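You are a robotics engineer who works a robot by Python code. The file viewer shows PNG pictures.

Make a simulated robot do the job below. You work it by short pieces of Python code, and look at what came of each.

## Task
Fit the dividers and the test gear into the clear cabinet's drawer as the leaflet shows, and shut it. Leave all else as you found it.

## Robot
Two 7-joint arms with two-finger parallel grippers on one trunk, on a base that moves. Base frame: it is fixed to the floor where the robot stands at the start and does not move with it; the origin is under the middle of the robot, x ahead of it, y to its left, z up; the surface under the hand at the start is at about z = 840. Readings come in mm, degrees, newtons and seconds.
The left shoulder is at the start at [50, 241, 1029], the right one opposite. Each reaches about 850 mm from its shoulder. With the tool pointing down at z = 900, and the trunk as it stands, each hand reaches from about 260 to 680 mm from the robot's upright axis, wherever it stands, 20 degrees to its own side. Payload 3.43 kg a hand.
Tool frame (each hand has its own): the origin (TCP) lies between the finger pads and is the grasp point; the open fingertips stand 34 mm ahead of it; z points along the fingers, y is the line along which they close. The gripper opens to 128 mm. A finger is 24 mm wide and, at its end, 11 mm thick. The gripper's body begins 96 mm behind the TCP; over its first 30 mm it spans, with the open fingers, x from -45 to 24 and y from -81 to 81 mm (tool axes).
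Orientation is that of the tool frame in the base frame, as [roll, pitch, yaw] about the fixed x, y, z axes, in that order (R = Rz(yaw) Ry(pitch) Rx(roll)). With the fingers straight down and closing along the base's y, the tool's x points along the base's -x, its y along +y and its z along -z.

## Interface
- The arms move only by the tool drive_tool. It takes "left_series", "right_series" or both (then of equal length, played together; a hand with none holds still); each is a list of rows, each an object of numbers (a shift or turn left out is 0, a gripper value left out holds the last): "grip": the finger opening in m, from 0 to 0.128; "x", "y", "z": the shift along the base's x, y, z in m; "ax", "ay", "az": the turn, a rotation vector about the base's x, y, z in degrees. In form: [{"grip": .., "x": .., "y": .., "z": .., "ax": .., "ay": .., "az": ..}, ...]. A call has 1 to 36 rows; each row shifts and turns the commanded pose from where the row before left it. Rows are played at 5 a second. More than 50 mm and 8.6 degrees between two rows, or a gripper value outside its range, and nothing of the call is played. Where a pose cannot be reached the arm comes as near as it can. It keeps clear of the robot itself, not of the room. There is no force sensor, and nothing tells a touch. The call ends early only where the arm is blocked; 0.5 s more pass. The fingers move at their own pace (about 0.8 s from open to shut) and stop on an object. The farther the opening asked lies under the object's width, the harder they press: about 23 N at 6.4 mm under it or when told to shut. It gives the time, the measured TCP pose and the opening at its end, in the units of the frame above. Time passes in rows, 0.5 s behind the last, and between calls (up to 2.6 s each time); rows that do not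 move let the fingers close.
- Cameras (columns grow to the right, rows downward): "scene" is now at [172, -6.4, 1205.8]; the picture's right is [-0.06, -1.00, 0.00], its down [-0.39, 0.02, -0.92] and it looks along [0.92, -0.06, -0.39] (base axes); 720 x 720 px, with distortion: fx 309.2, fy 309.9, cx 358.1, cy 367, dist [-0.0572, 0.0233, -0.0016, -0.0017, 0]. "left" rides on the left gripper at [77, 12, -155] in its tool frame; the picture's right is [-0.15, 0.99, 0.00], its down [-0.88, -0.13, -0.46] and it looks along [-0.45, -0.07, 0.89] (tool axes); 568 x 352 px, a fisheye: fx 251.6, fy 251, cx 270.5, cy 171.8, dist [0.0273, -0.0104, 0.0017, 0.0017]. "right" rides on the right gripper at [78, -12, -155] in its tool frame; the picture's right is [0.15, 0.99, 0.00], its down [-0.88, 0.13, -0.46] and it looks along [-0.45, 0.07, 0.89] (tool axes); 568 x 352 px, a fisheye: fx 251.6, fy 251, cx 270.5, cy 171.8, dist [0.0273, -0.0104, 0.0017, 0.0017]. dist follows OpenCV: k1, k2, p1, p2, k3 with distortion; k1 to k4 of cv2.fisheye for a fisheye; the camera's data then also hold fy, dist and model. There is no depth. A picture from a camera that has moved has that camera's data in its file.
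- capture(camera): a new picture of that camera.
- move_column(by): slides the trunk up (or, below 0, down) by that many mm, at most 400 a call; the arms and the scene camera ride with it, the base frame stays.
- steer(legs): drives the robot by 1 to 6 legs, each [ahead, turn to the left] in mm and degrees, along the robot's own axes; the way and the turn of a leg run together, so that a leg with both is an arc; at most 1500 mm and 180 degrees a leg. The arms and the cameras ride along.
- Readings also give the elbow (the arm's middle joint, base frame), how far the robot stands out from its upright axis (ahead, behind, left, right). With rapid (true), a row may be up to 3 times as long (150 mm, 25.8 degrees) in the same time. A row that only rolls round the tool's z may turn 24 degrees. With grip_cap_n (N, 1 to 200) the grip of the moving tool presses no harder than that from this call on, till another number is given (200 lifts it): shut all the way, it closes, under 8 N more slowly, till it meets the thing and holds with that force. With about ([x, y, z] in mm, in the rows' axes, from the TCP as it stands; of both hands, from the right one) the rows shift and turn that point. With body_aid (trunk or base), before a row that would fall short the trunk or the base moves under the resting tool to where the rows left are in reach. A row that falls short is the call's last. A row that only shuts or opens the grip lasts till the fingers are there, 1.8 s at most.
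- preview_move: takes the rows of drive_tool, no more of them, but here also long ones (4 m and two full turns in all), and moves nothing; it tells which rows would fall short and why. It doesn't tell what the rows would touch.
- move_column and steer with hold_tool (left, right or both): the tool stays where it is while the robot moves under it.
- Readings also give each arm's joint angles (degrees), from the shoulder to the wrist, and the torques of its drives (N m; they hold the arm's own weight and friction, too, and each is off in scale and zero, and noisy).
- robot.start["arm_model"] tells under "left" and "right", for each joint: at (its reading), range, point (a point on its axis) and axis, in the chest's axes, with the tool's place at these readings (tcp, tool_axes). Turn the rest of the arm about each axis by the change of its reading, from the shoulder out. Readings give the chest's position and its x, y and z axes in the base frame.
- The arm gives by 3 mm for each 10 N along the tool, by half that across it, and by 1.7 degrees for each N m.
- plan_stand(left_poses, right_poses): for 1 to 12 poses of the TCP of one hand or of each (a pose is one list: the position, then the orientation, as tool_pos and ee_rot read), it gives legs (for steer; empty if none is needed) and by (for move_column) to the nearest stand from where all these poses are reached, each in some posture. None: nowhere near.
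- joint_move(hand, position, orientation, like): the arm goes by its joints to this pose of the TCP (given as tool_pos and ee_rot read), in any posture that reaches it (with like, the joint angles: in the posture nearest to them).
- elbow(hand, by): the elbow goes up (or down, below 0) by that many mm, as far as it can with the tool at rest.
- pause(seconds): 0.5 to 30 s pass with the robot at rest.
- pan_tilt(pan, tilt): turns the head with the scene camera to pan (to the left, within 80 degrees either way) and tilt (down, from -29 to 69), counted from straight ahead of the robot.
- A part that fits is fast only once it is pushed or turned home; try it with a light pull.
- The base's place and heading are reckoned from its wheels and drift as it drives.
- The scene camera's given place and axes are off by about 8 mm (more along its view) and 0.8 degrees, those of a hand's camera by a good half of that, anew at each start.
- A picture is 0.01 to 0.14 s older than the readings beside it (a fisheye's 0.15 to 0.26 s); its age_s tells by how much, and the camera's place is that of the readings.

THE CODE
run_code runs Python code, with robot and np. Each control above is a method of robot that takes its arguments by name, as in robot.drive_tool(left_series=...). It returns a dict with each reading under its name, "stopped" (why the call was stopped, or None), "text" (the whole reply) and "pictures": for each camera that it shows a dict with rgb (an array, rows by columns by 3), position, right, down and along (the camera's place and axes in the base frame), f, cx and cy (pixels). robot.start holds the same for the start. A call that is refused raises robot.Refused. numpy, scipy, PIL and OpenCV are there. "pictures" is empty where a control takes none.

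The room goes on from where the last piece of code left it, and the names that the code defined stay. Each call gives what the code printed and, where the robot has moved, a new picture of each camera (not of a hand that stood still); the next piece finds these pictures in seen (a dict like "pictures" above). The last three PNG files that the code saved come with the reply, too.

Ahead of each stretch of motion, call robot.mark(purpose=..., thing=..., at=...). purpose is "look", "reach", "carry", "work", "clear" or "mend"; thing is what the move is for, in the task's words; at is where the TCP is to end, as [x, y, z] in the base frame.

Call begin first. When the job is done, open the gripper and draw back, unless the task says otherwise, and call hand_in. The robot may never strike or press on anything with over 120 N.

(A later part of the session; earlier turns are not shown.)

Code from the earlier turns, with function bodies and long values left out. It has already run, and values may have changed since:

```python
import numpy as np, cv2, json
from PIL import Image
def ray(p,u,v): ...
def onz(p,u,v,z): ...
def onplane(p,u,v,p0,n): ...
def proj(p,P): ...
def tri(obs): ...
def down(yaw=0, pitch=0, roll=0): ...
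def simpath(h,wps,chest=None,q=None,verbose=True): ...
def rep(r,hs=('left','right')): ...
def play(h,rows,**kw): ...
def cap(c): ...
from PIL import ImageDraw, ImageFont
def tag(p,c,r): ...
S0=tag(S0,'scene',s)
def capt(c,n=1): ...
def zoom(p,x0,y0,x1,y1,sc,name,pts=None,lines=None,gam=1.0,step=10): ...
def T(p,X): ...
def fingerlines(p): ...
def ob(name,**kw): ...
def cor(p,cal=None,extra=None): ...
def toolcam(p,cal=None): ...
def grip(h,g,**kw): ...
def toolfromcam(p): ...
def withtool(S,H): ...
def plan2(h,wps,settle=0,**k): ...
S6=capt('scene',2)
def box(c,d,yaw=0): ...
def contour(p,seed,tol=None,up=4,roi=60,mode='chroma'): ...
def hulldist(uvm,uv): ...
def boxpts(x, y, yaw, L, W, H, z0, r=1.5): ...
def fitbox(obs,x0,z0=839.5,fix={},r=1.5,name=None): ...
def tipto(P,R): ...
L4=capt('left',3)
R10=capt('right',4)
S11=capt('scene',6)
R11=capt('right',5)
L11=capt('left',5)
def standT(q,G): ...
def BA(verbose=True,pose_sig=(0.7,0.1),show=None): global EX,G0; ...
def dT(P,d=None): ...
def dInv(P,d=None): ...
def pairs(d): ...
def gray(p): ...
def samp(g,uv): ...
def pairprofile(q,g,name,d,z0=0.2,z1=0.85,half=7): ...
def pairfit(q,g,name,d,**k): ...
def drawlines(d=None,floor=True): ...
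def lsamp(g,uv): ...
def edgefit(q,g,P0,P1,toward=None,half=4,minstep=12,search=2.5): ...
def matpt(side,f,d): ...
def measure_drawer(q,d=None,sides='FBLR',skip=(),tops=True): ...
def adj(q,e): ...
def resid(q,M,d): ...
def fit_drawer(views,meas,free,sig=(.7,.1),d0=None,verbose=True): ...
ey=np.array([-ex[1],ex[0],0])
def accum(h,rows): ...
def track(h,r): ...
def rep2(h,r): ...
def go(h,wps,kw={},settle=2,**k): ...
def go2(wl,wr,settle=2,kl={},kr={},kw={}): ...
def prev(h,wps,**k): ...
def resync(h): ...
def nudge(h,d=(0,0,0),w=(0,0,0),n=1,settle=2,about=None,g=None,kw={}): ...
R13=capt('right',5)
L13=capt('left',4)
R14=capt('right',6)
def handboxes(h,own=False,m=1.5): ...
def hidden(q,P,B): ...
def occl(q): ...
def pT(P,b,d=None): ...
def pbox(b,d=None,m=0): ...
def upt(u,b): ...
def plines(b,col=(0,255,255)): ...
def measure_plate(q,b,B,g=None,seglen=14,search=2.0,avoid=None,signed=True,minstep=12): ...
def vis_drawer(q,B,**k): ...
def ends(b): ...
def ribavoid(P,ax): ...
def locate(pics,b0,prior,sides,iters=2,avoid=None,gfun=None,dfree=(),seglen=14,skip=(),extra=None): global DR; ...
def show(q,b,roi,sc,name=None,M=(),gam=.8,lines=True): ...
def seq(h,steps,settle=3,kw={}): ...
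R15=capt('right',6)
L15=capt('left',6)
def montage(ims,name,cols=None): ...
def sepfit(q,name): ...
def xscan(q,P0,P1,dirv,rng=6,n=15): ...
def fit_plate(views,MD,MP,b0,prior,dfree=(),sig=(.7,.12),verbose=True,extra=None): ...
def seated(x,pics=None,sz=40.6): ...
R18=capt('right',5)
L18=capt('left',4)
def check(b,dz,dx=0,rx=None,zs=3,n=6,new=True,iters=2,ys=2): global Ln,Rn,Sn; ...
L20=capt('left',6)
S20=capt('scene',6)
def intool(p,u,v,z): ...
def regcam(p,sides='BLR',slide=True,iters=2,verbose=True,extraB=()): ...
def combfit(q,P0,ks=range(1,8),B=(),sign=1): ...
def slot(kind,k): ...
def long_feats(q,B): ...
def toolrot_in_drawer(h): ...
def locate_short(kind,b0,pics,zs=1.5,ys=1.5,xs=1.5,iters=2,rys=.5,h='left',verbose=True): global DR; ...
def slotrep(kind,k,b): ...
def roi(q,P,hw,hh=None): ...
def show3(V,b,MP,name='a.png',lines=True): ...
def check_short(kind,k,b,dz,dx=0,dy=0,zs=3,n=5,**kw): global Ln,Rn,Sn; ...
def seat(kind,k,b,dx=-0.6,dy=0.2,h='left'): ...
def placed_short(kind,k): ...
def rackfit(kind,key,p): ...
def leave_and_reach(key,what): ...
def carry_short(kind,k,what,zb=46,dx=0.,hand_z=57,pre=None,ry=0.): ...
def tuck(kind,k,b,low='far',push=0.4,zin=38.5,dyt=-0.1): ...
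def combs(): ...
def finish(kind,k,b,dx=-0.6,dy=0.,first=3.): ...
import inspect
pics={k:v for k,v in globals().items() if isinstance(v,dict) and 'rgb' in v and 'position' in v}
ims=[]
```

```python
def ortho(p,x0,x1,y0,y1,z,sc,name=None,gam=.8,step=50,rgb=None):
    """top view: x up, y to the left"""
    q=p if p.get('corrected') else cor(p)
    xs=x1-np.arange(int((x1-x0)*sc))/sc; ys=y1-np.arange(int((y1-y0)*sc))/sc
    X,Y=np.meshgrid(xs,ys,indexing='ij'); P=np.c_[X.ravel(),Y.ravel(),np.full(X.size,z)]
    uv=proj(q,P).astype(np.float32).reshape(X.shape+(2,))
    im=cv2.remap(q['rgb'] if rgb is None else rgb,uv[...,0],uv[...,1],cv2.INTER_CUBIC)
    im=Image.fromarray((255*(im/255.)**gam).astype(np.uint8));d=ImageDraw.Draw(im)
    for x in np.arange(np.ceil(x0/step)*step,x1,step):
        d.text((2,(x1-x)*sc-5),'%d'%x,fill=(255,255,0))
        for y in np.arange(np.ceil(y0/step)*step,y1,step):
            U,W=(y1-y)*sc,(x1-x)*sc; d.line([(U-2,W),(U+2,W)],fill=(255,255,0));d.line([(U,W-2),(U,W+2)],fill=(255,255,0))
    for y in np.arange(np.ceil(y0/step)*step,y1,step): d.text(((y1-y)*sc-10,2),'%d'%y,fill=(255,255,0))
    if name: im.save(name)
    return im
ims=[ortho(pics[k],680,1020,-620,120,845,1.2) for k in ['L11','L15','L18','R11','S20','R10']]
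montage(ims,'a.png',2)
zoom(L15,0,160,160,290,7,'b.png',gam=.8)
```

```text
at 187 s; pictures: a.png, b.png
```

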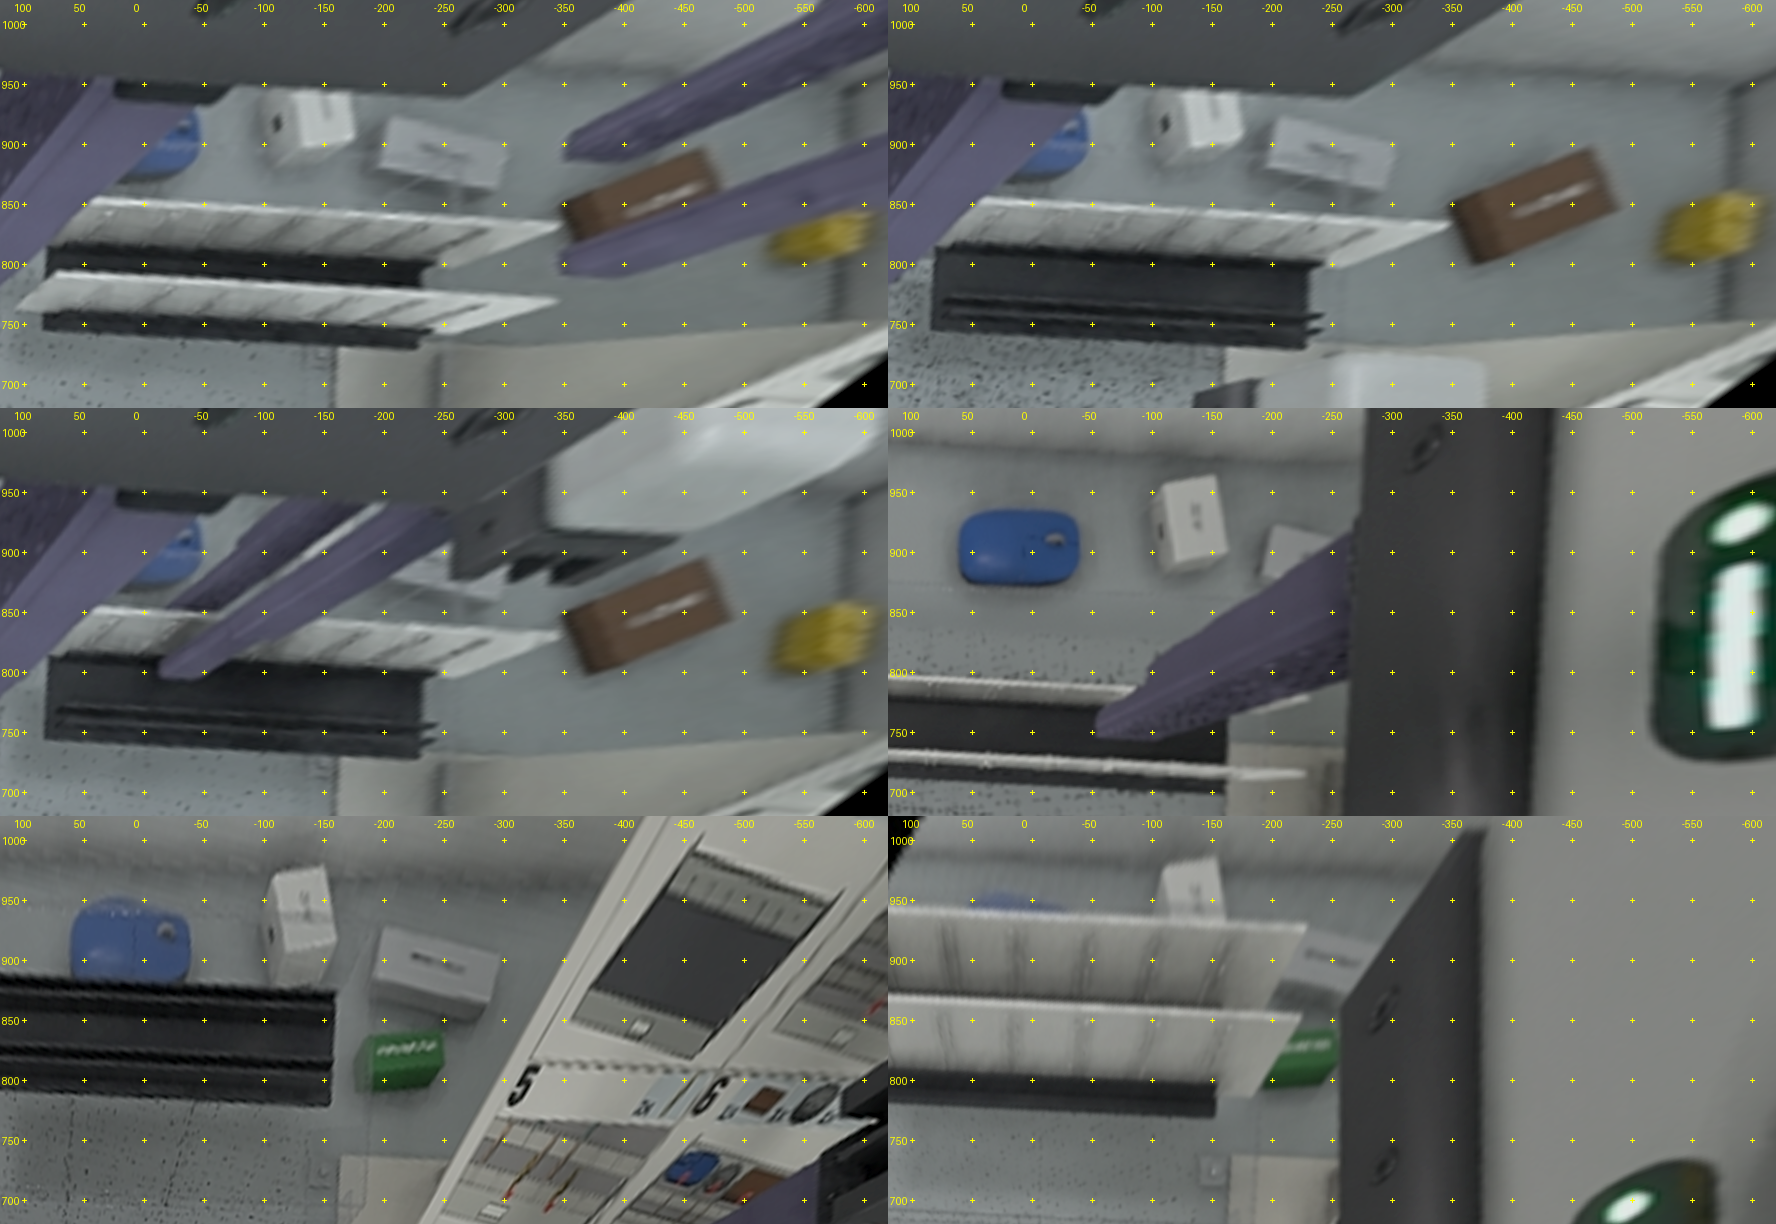

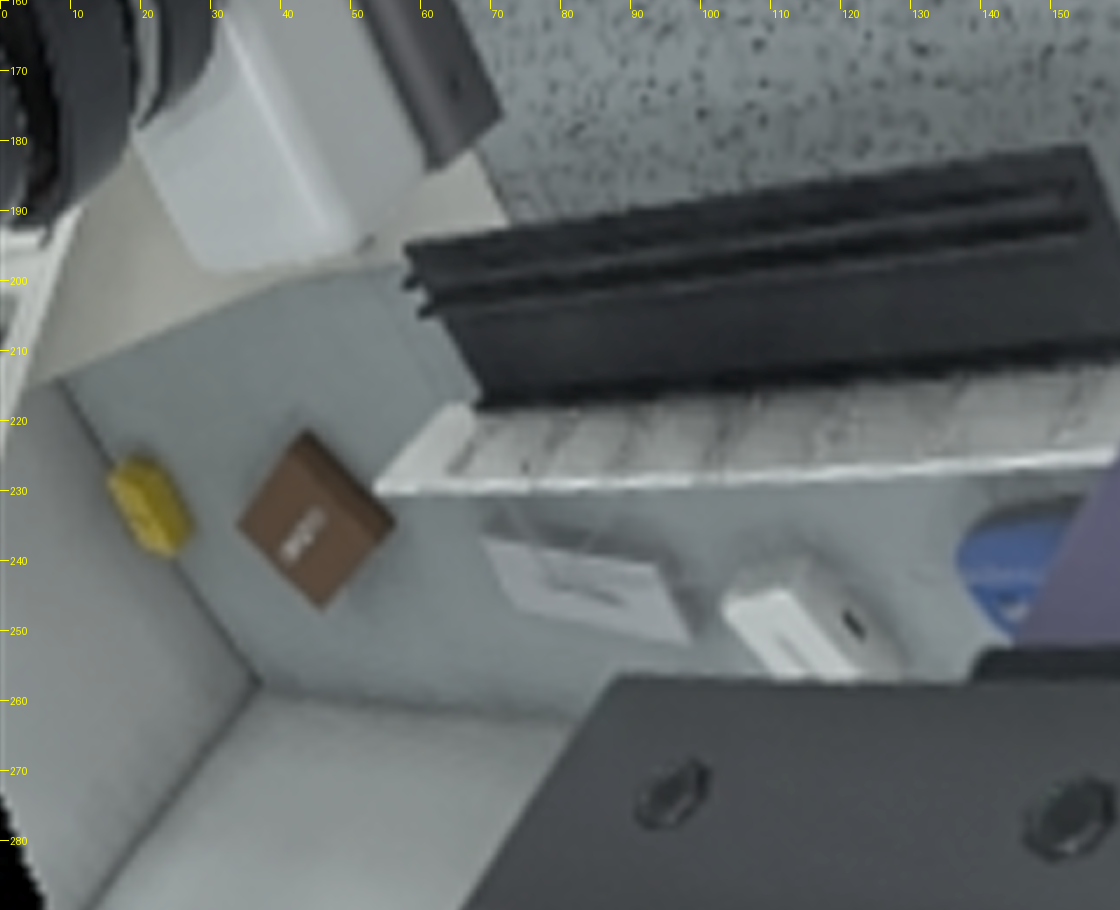

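```python
print(robot.start['text'][-900:] if 'text' in robot.start else {k:v for k,v in robot.start.items() if 'stands' in k})
Lavg=dict(L15); 
print('brown');vb=fitbox([(cor(L15),contour(L15,(44,229),roi=25)),(cor(L18),contour(L18,(44,229),roi=25))],[835,-400,20,95,55,22],name='a.png')
print('yellow');vy=fitbox([(cor(L15),contour(L15,(22,231),roi=25)),(cor(L18),contour(L18,(22,231),roi=25))],[825,-545,0,26,44,25],fix=dict(L=26),name='b.png')
print('green');vg=fitbox([(cor(S20),contour(S20,(433,303),roi=25))],[812,-210,5,62,26,20],name='c.png')
```

```text
clock: 0.0
left_tool_pos: [458.4, 219.9, 1009.4]
left_ee_rot: [180.0, 0.0, -179.9]
left_opening: 127.9
left_joint angles: [108.6, 40.3, -76.5, 89.2, 105.2, -115.2, 54.1]
left_joint torques: [12.62, -2.25, 6.6, -1.95, -0.04, -0.07, 0.05]
left_elbow: [284.9, 427.8, 1113.4]
right_tool_pos: [408.2, -164.5, 1024.9]
right_ee_rot: [-180.0, 0.0, 179.9]
right_opening: 128.2
right_joint angles: [110.3, 36.0, -73.3, 97.3, -68.1, 115.2, -111.3]
right_joint torques: [11.03, -1.24, 5.67, -0.89, -0.14, 0.02, 0.07]
right_elbow: [291.4, -406.6, 1125.4]
trunk travel left (down, up): [-200.0, 201.0]
robot x, y, heading: [1.2, -1.5, -0.1]
stands out: [506.0, 280.0, 496.0, 476.0]
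chest position: [0.5, 1.0, 1028.7]
chest axes: [[1.0, 0.0, 0.0], [0.0, 1.0, 0.0], [0.0, 0.0, 1.0]]
head pan, tilt: [-3.6, 23.2]
brown
{'x': 844.6, 'y': -410.5, 'yaw': 22.0, 'L': 88.9, 'W': 54.7, 'H': 17.1, 'z0': 839.5} med res 0.20
yellow
{'x': 825.6, 'y': -553.2, 'yaw': -16.4, 'L': 26.0, 'W': 39.3, 'H': 20.4, 'z0': 839.5} med res 0.15
green
{'x': 813.2, 'y': -215.7, 'yaw': 5.2, 'L': 49.7, 'W': 30.7, 'H': 16.1, 'z0': 839.5} med res 0.17
at 187 s; pictures: a.png, b.png, c.png
```

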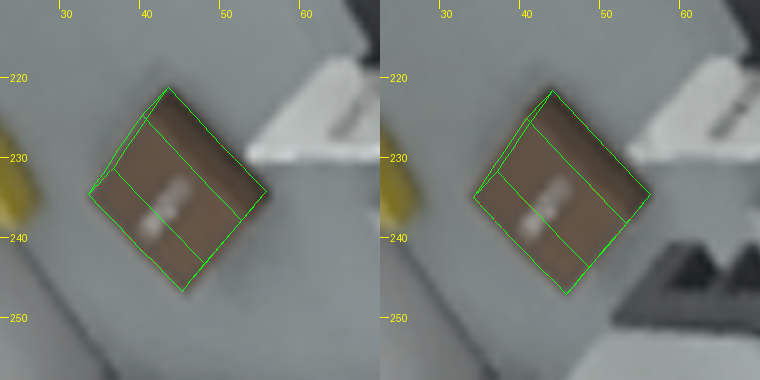

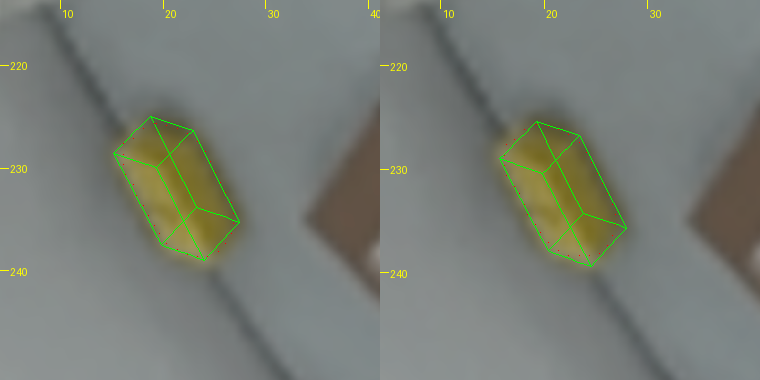

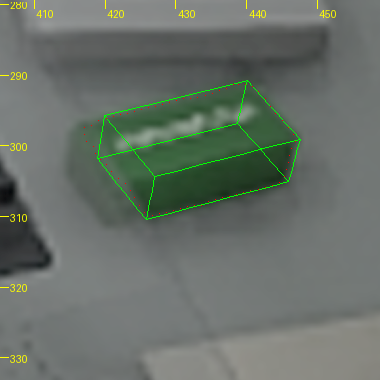

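```python
a=zoom(S0,330,300,720,620,3,None,gam=.8,step=20);b_=zoom(S20,420,150,720,470,3,None,gam=.8,step=20)
a.save('a.png');b_.save('b.png')
qL=cor(L15);qR=cor(R11);qS=cor(S20)
for uv in[(9,214.5),(15,223),(26,242),(37,257.5),(60,260),(80,262)]: print('L15',uv,onz(qL,*uv,839.5))
for uv in[(451,10),(443,60),(430,110),(408,170),(382,232)]: print('R11',uv,onz(qR,*uv,839.5))
for uv in[(675,365),(715,402),(467,409)]: print('S20',uv,onz(qS,*uv,839.5))
```

```text
L15 (9, 214.5) [ 757.4 -585.2  839.5]
L15 (15, 223) [ 793.5 -580.   839.5]
L15 (26, 242) [ 876.9 -595.1  839.5]
L15 (37, 257.5) [ 951.5 -598.8  839.5]
L15 (60, 260) [ 960.6 -445.   839.5]
L15 (80, 262) [ 968.3 -337.1  839.5]
R11 (451, 10) [999.  232.5 839.5]
R11 (443, 60) [998.3 133.2 839.5]
R11 (430, 110) [994.6  33.3 839.5]
R11 (408, 170) [985.7 -97.2 839.5]
R11 (382, 232) [ 981.1 -263.5  839.5]
S20 (675, 365) [ 528.2 -580.9  839.5]
S20 (715, 402) [ 446.7 -570.2  839.5]
S20 (467, 409) [ 552.6 -158.3  839.5]
at 187 s; pictures: a.png, b.png
```

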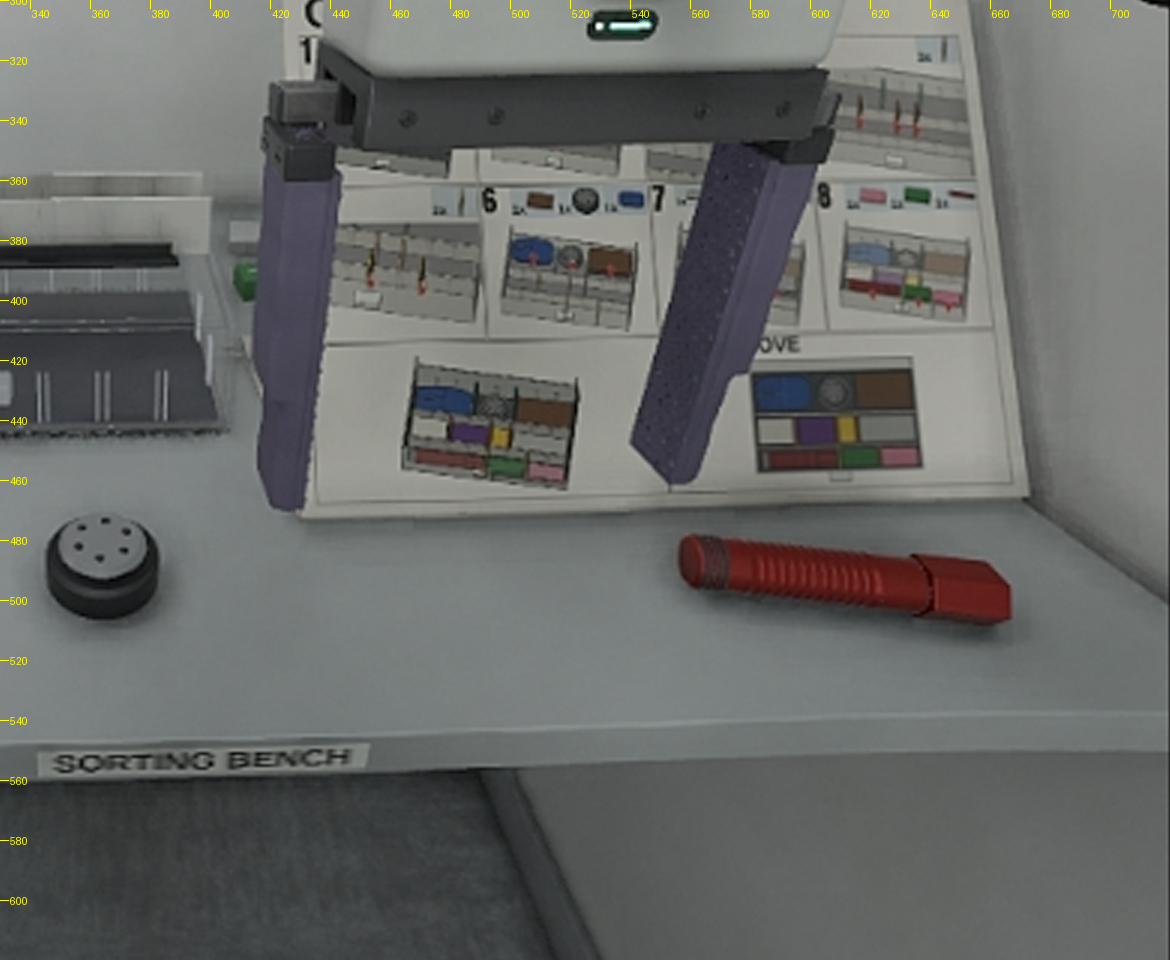

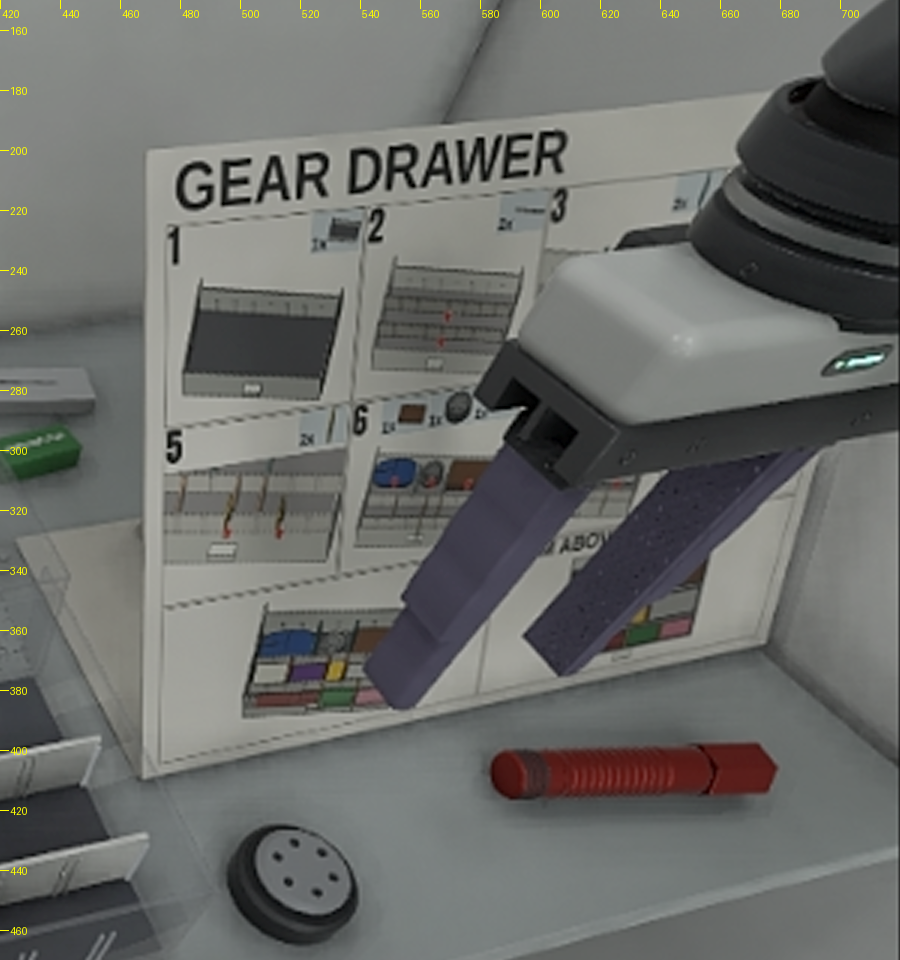

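```python
TL=onplane(qS,469,200,np.array([552.6,-158.3,839.5]),ey) if True else None
print('leaflet top left',TL)
zoom(S6,330,150,720,560,2.5,'a.png',gam=.8,step=20,pts=[TL,TL-420*ey,[552.6,-158.3,839.5]]) if False else None
q6=cor(S6); zoom(q6,330,150,720,560,2.5,'a.png',gam=.8,step=20,pts=[TL,TL-420*ey,[552.6,-158.3,839.5]])
zoom(cor(L20),0,0,568,352,2.2,'b.png',gam=.7,step=20)
```

```text
leaflet top left [ 704.1 -166.6 1100.9]
at 187 s; pictures: a.png, b.png
```

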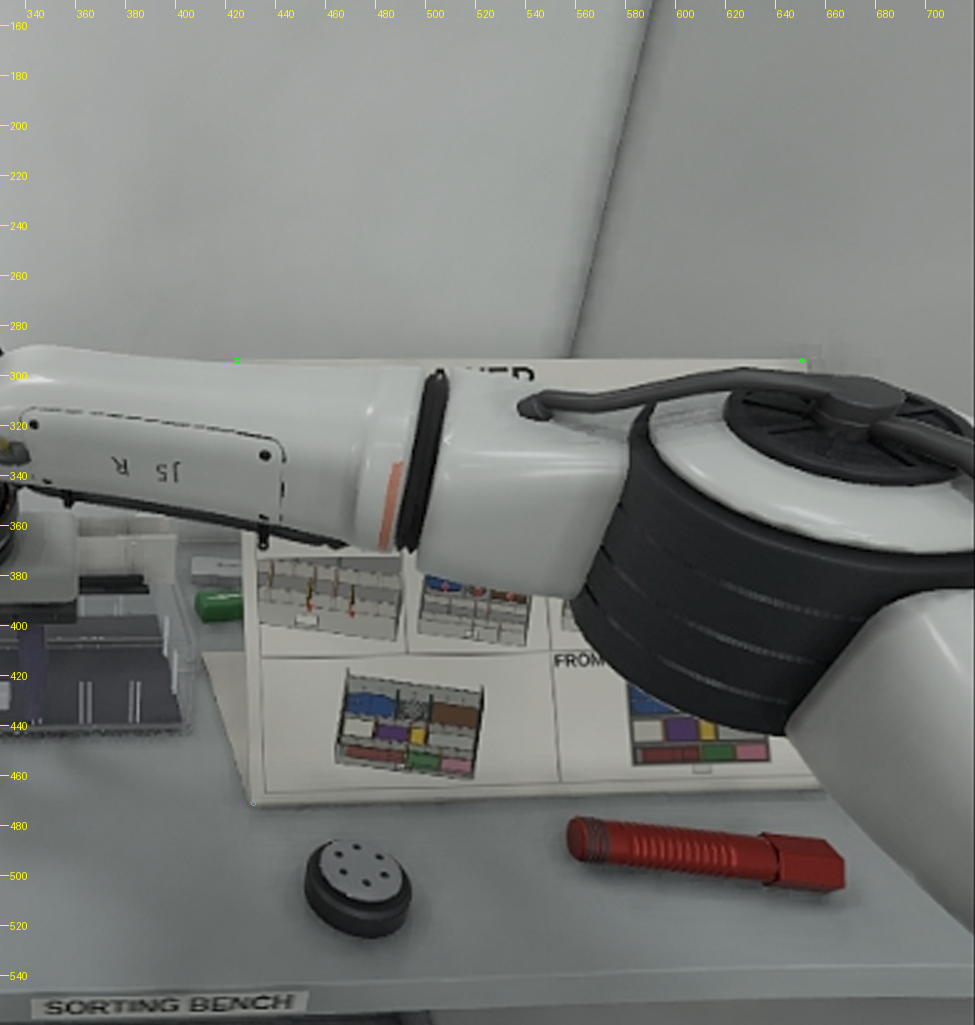

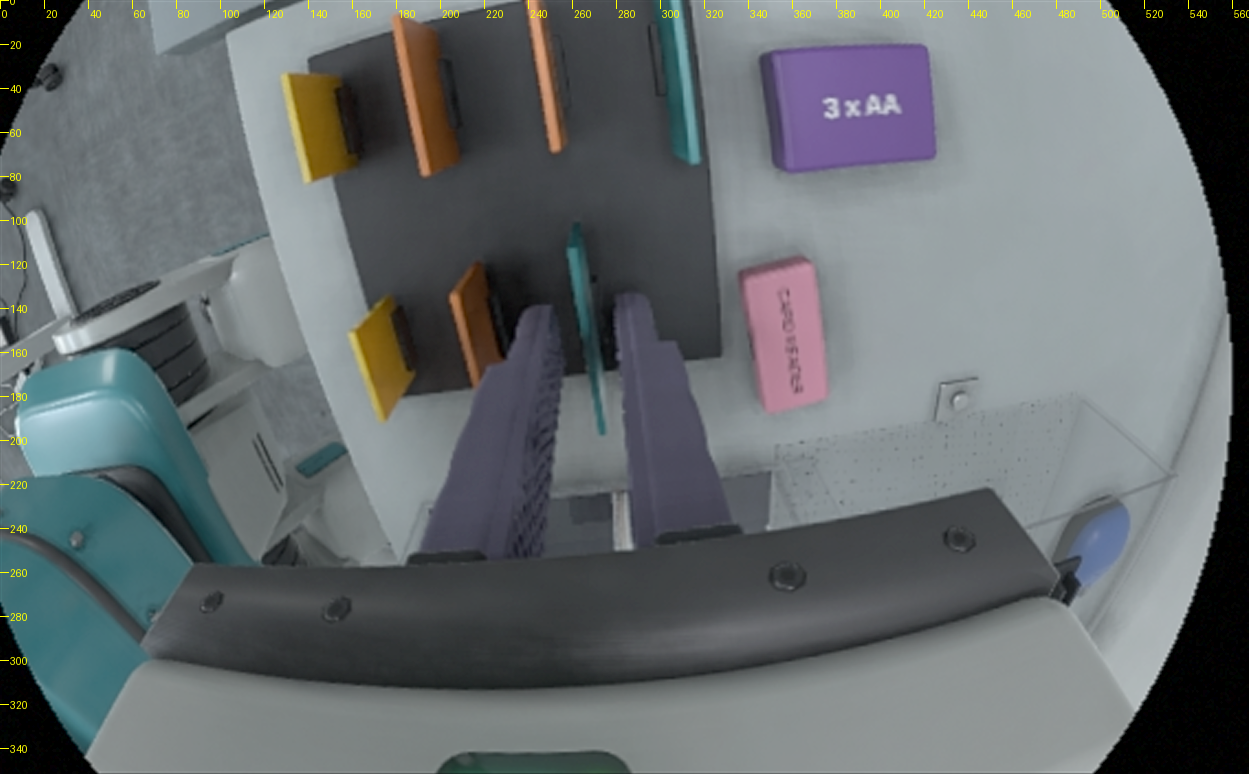

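```python
def sideview(p,yrel,name=None,sc=1.0,zr=(0,1200),xr=(-150,420)):
    q=cor(p); c=np.array(p['r']['chest position']); C=np.array(p['r']['chest axes']).T
    xs=np.arange(xr[0],xr[1],1/sc); zs=np.arange(zr[1],zr[0],-1/sc); X,Z=np.meshgrid(xs,zs)
    P=np.c_[X.ravel(),np.full(X.size,yrel),Z.ravel()-c[2]]@C.T+c
    uv=proj(q,P).astype(np.float32).reshape(X.shape+(2,)); im=cv2.remap(q['rgb'],uv[...,0],uv[...,1],cv2.INTER_CUBIC)
    im=Image.fromarray((255*(im/255.)**.75).astype(np.uint8));d=ImageDraw.Draw(im)
    for z in range(zr[0],zr[1],100):
        d.text((2,(zr[1]-z)*sc-5),str(z),fill=(255,255,0))
        for x in range(-100,xr[1],50): U,W=(x-xr[0])*sc,(zr[1]-z)*sc; d.line([(U-2,W),(U+2,W)],fill=(255,255,0));d.line([(U,W-2),(U,W+2)],fill=(255,255,0))
    for x in range(-100,xr[1],100): d.text(((x-xr[0])*sc-8,2),str(x),fill=(255,255,0))
    d.text((200,20),'chest z %.0f cam %s'%(c[2],np.round(C.T@(q['position']-c))),fill=(255,0,0))
    return im
a=zoom(R10,0,0,300,352,2.6,None,gam=.7,step=20);b_=zoom(L4,0,0,300,352,2.6,None,gam=.7,step=20)
montage([a,b_],'a.png',2)
a=zoom(L20,0,0,300,352,2.6,None,gam=.7,step=20);b_=zoom(R13,0,0,300,352,2.6,None,gam=.7,step=20)
montage([a,b_],'b.png',2)
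for k in['R10','L4','L20','R13','R11','R18']:
    p=pics[k];c=np.array(p['r']['chest position']); C=np.array(p['r']['chest axes']).T;print(k,c,C.T@(cor(p)['position']-c))
```

```text
R10 [  -1.     0.9 1028.2] [484.3   7.1 126.1]
L4 [  -0.3    0.1 1027.9] [525.6 290.6 -23.9]
L20 [ 201.8  112.6 1130.1] [375.  238.3 -81.4]
R13 [ 202.4  112.2 1129.6] [501.1  65.   44.2]
R11 [ 202.4  112.2 1129.6] [483.4   8.7 125.9]
R18 [ 201.8  112.5 1130.2] [543.   64.8  10.6]
at 187 s; pictures: a.png, b.png
```

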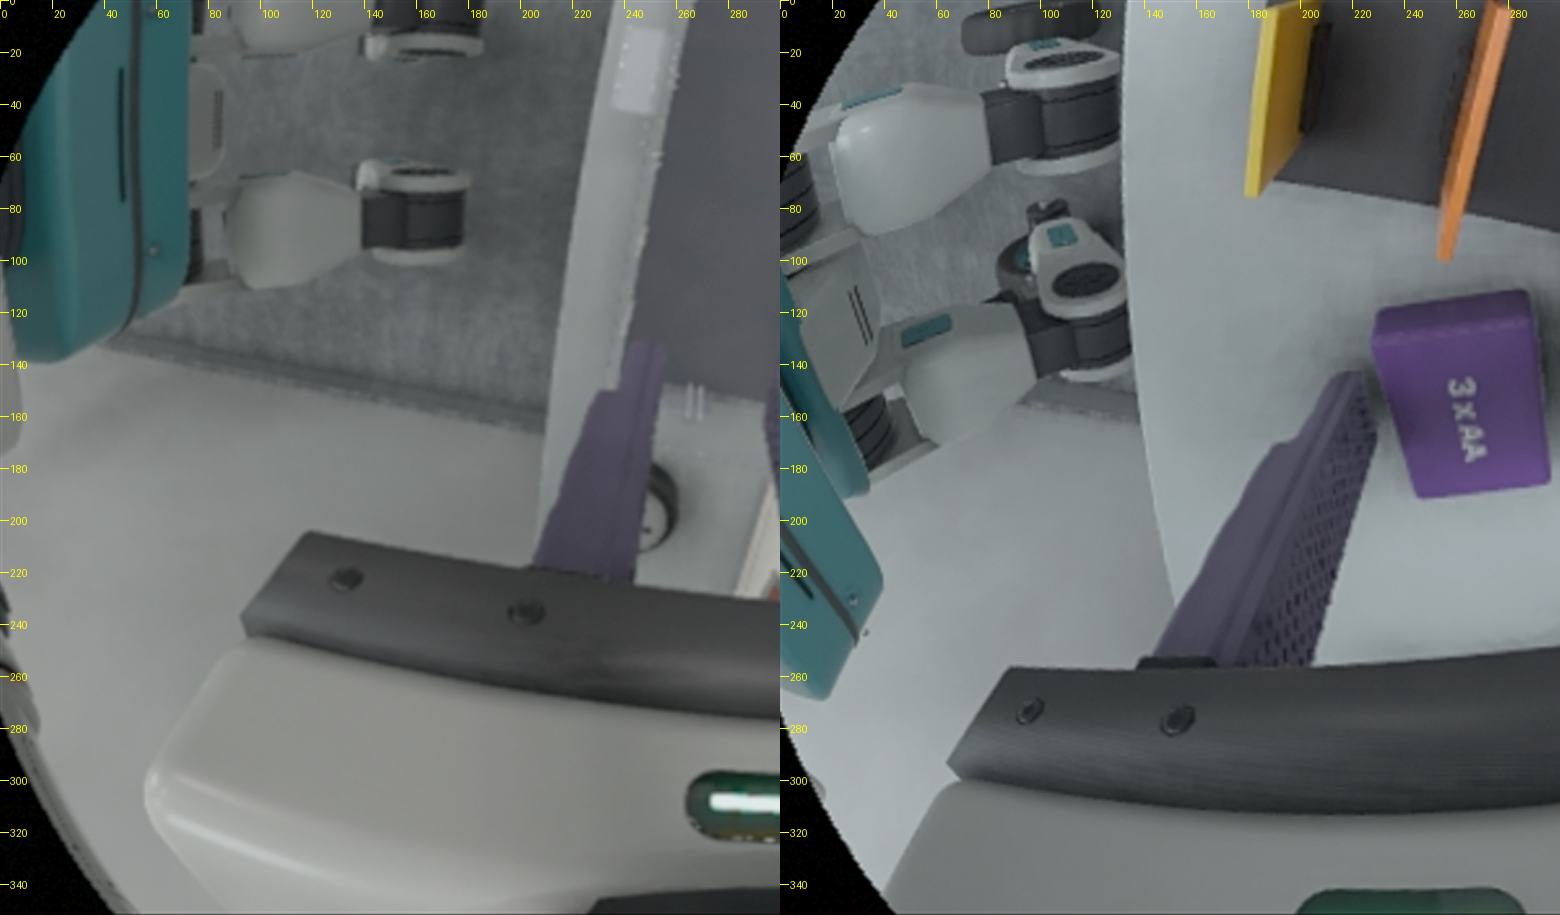

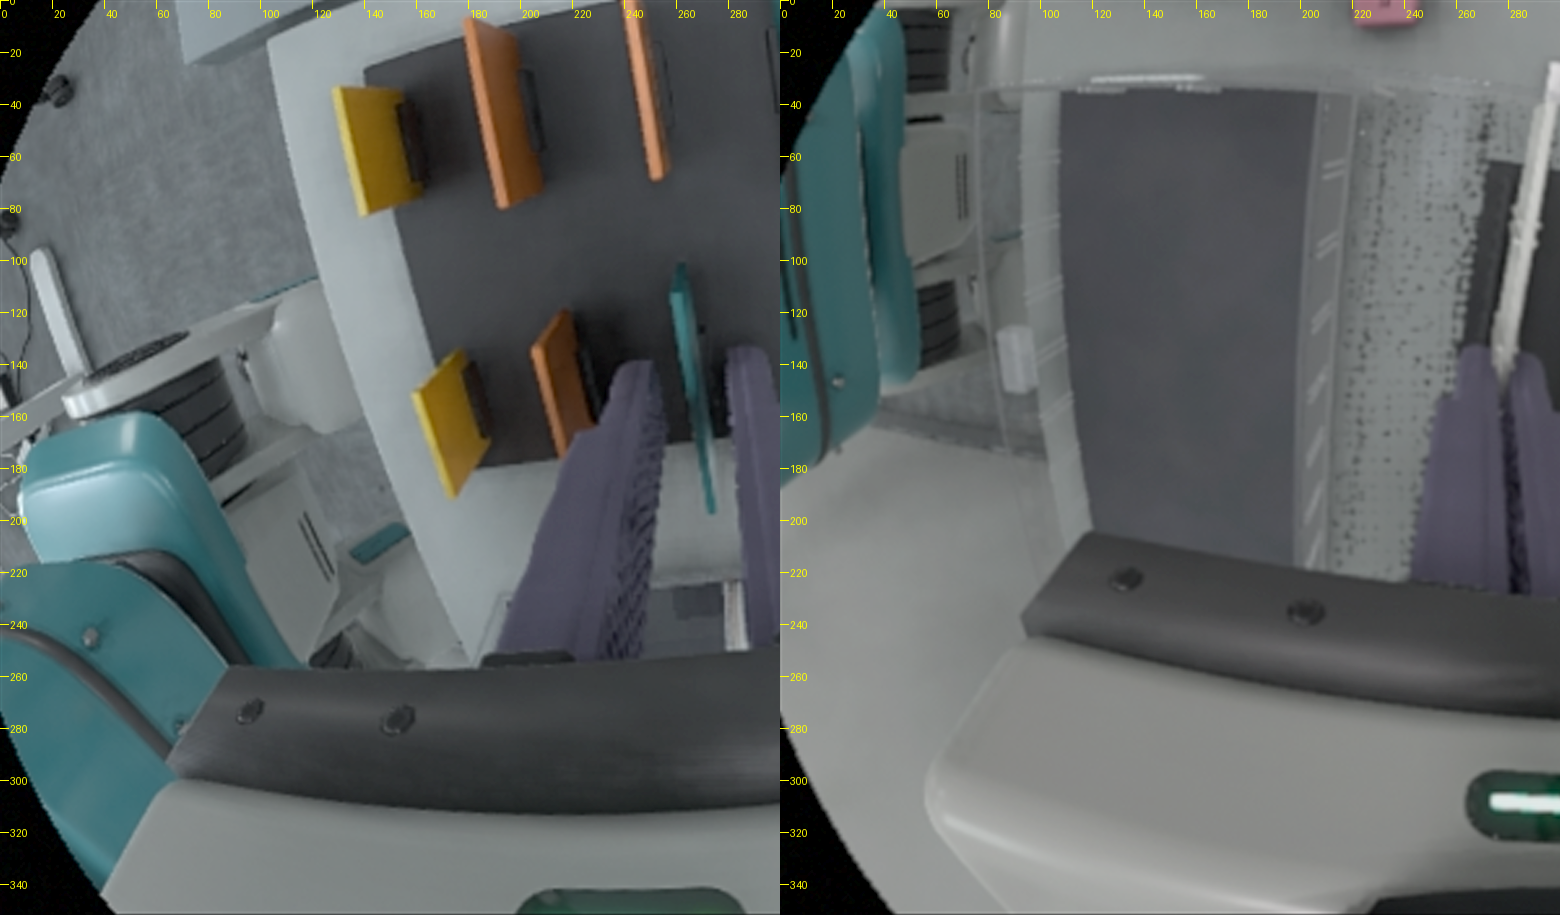

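```python
def inchest(p):
    q=cor(p);c=np.array(p['r']['chest position']); C=np.array(p['r']['chest axes']).T
    q['position']=C.T@(q['position']-c)
    for k in('right','down','along'): q[k]=C.T@np.array(q[k])
    return q
Q={k:inchest(pics[k]) for k in['R10','L4','L20','R13','R11','R18','L6']}
print('screw R',tri([(Q['R10'],58.5,96),(Q['R13'],22,146.5)]))
def tang(k,u,v):
    d=ray(Q[k],u,v);o=Q[k]['position'];s=d[0]/d[2]
    print(k,(u,v),'x at z=-150,-200,-250,-300,-350,-400,-450,-500:',[int(o[0]+s*(z-o[2])) for z in range(-150,-501,-50)],'y at -300: %d'%(o[1]+d[1]/d[2]*(-300-o[2])))
tang('R10',72,60);tang('R11',77,60);tang('R13',38,120);tang('R18',25,100);tang('L20',87,256);tang('L4',39,225)
print();tang('R13',53,130);tang('R18',33,130);tang('L20',80,195);tang('L20',105,250);tang('L4',33,185)
print();tang('R13',69,120);tang('L20',94,160);tang('R13',74,70);tang('L20',125,215)
```

```text
screw R (array([ 141.4,  -78.2, -202.9]), [0.5582645402201888, 0.6058436213175098])
R10 (72, 60) x at z=-150,-200,-250,-300,-350,-400,-450,-500: [228, 182, 136, 89, 43, -2, -48, -95] y at -300: -28
R11 (77, 60) x at z=-150,-200,-250,-300,-350,-400,-450,-500: [237, 193, 148, 104, 59, 15, -29, -73] y at -300: -25
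R13 (38, 120) x at z=-150,-200,-250,-300,-350,-400,-450,-500: [261, 199, 137, 75, 13, -47, -109, -171] y at -300: -70
R18 (25, 100) x at z=-150,-200,-250,-300,-350,-400,-450,-500: [327, 260, 193, 126, 58, -8, -75, -142] y at -300: -25
L20 (87, 256) x at z=-150,-200,-250,-300,-350,-400,-450,-500: [273, 199, 125, 51, -22, -96, -170, -244] y at -300: 17
L4 (39, 225) x at z=-150,-200,-250,-300,-350,-400,-450,-500: [290, 197, 104, 11, -81, -175, -268, -361] y at -300: -223

R13 (53, 130) x at z=-150,-200,-250,-300,-350,-400,-450,-500: [285, 229, 173, 118, 62, 6, -48, -104] y at -300: -87
R18 (33, 130) x at z=-150,-200,-250,-300,-350,-400,-450,-500: [333, 267, 202, 137, 71, 6, -58, -124] y at -300: -80
L20 (80, 195) x at z=-150,-200,-250,-300,-350,-400,-450,-500: [292, 233, 173, 113, 53, -6, -66, -125] y at -300: 126
L20 (105, 250) x at z=-150,-200,-250,-300,-350,-400,-450,-500: [289, 226, 164, 102, 39, -22, -85, -147] y at -300: 31
L4 (33, 185) x at z=-150,-200,-250,-300,-350,-400,-450,-500: [327, 249, 171, 92, 14, -63, -142, -220] y at -300: -59

R13 (69, 120) x at z=-150,-200,-250,-300,-350,-400,-450,-500: [312, 263, 215, 166, 117, 69, 20, -27] y at -300: -65
L20 (94, 160) x at z=-150,-200,-250,-300,-350,-400,-450,-500: [308, 260, 212, 163, 115, 67, 19, -29] y at -300: 168
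R13 (74, 70) x at z=-150,-200,-250,-300,-350,-400,-450,-500: [324, 278, 233, 187, 142, 96, 51, 5] y at -300: 22
L20 (125, 215) x at z=-150,-200,-250,-300,-350,-400,-450,-500: [311, 265, 219, 174, 128, 82, 36, -9] y at -300: 91
at 187 s; pictures: none, as the robot has not moved
```

```python
a=zoom(L20,0,120,140,300,5,None,gam=.7);b_=zoom(R13,0,0,140,180,5,None,gam=.6);montage([a,b_],'a.png',2)
a=zoom(R18,0,0,140,180,5,None,gam=.6);b_=zoom(R14,0,0,140,180,5,None,gam=.6);montage([a,b_],'b.png',2)
print(tri([(Q['L20'],58,162),(Q['R13'],42,4)]))
print(inchest(R14)['position'],inchest(R15)['position'])
```

```text
(array([  22.6,  157.8, -364.1]), [1.3044049831660058, 1.007404330041754])
[346.4  62.9  10.7] [346.   68.7 -27.7]
at 187 s; pictures: a.png, b.png
```

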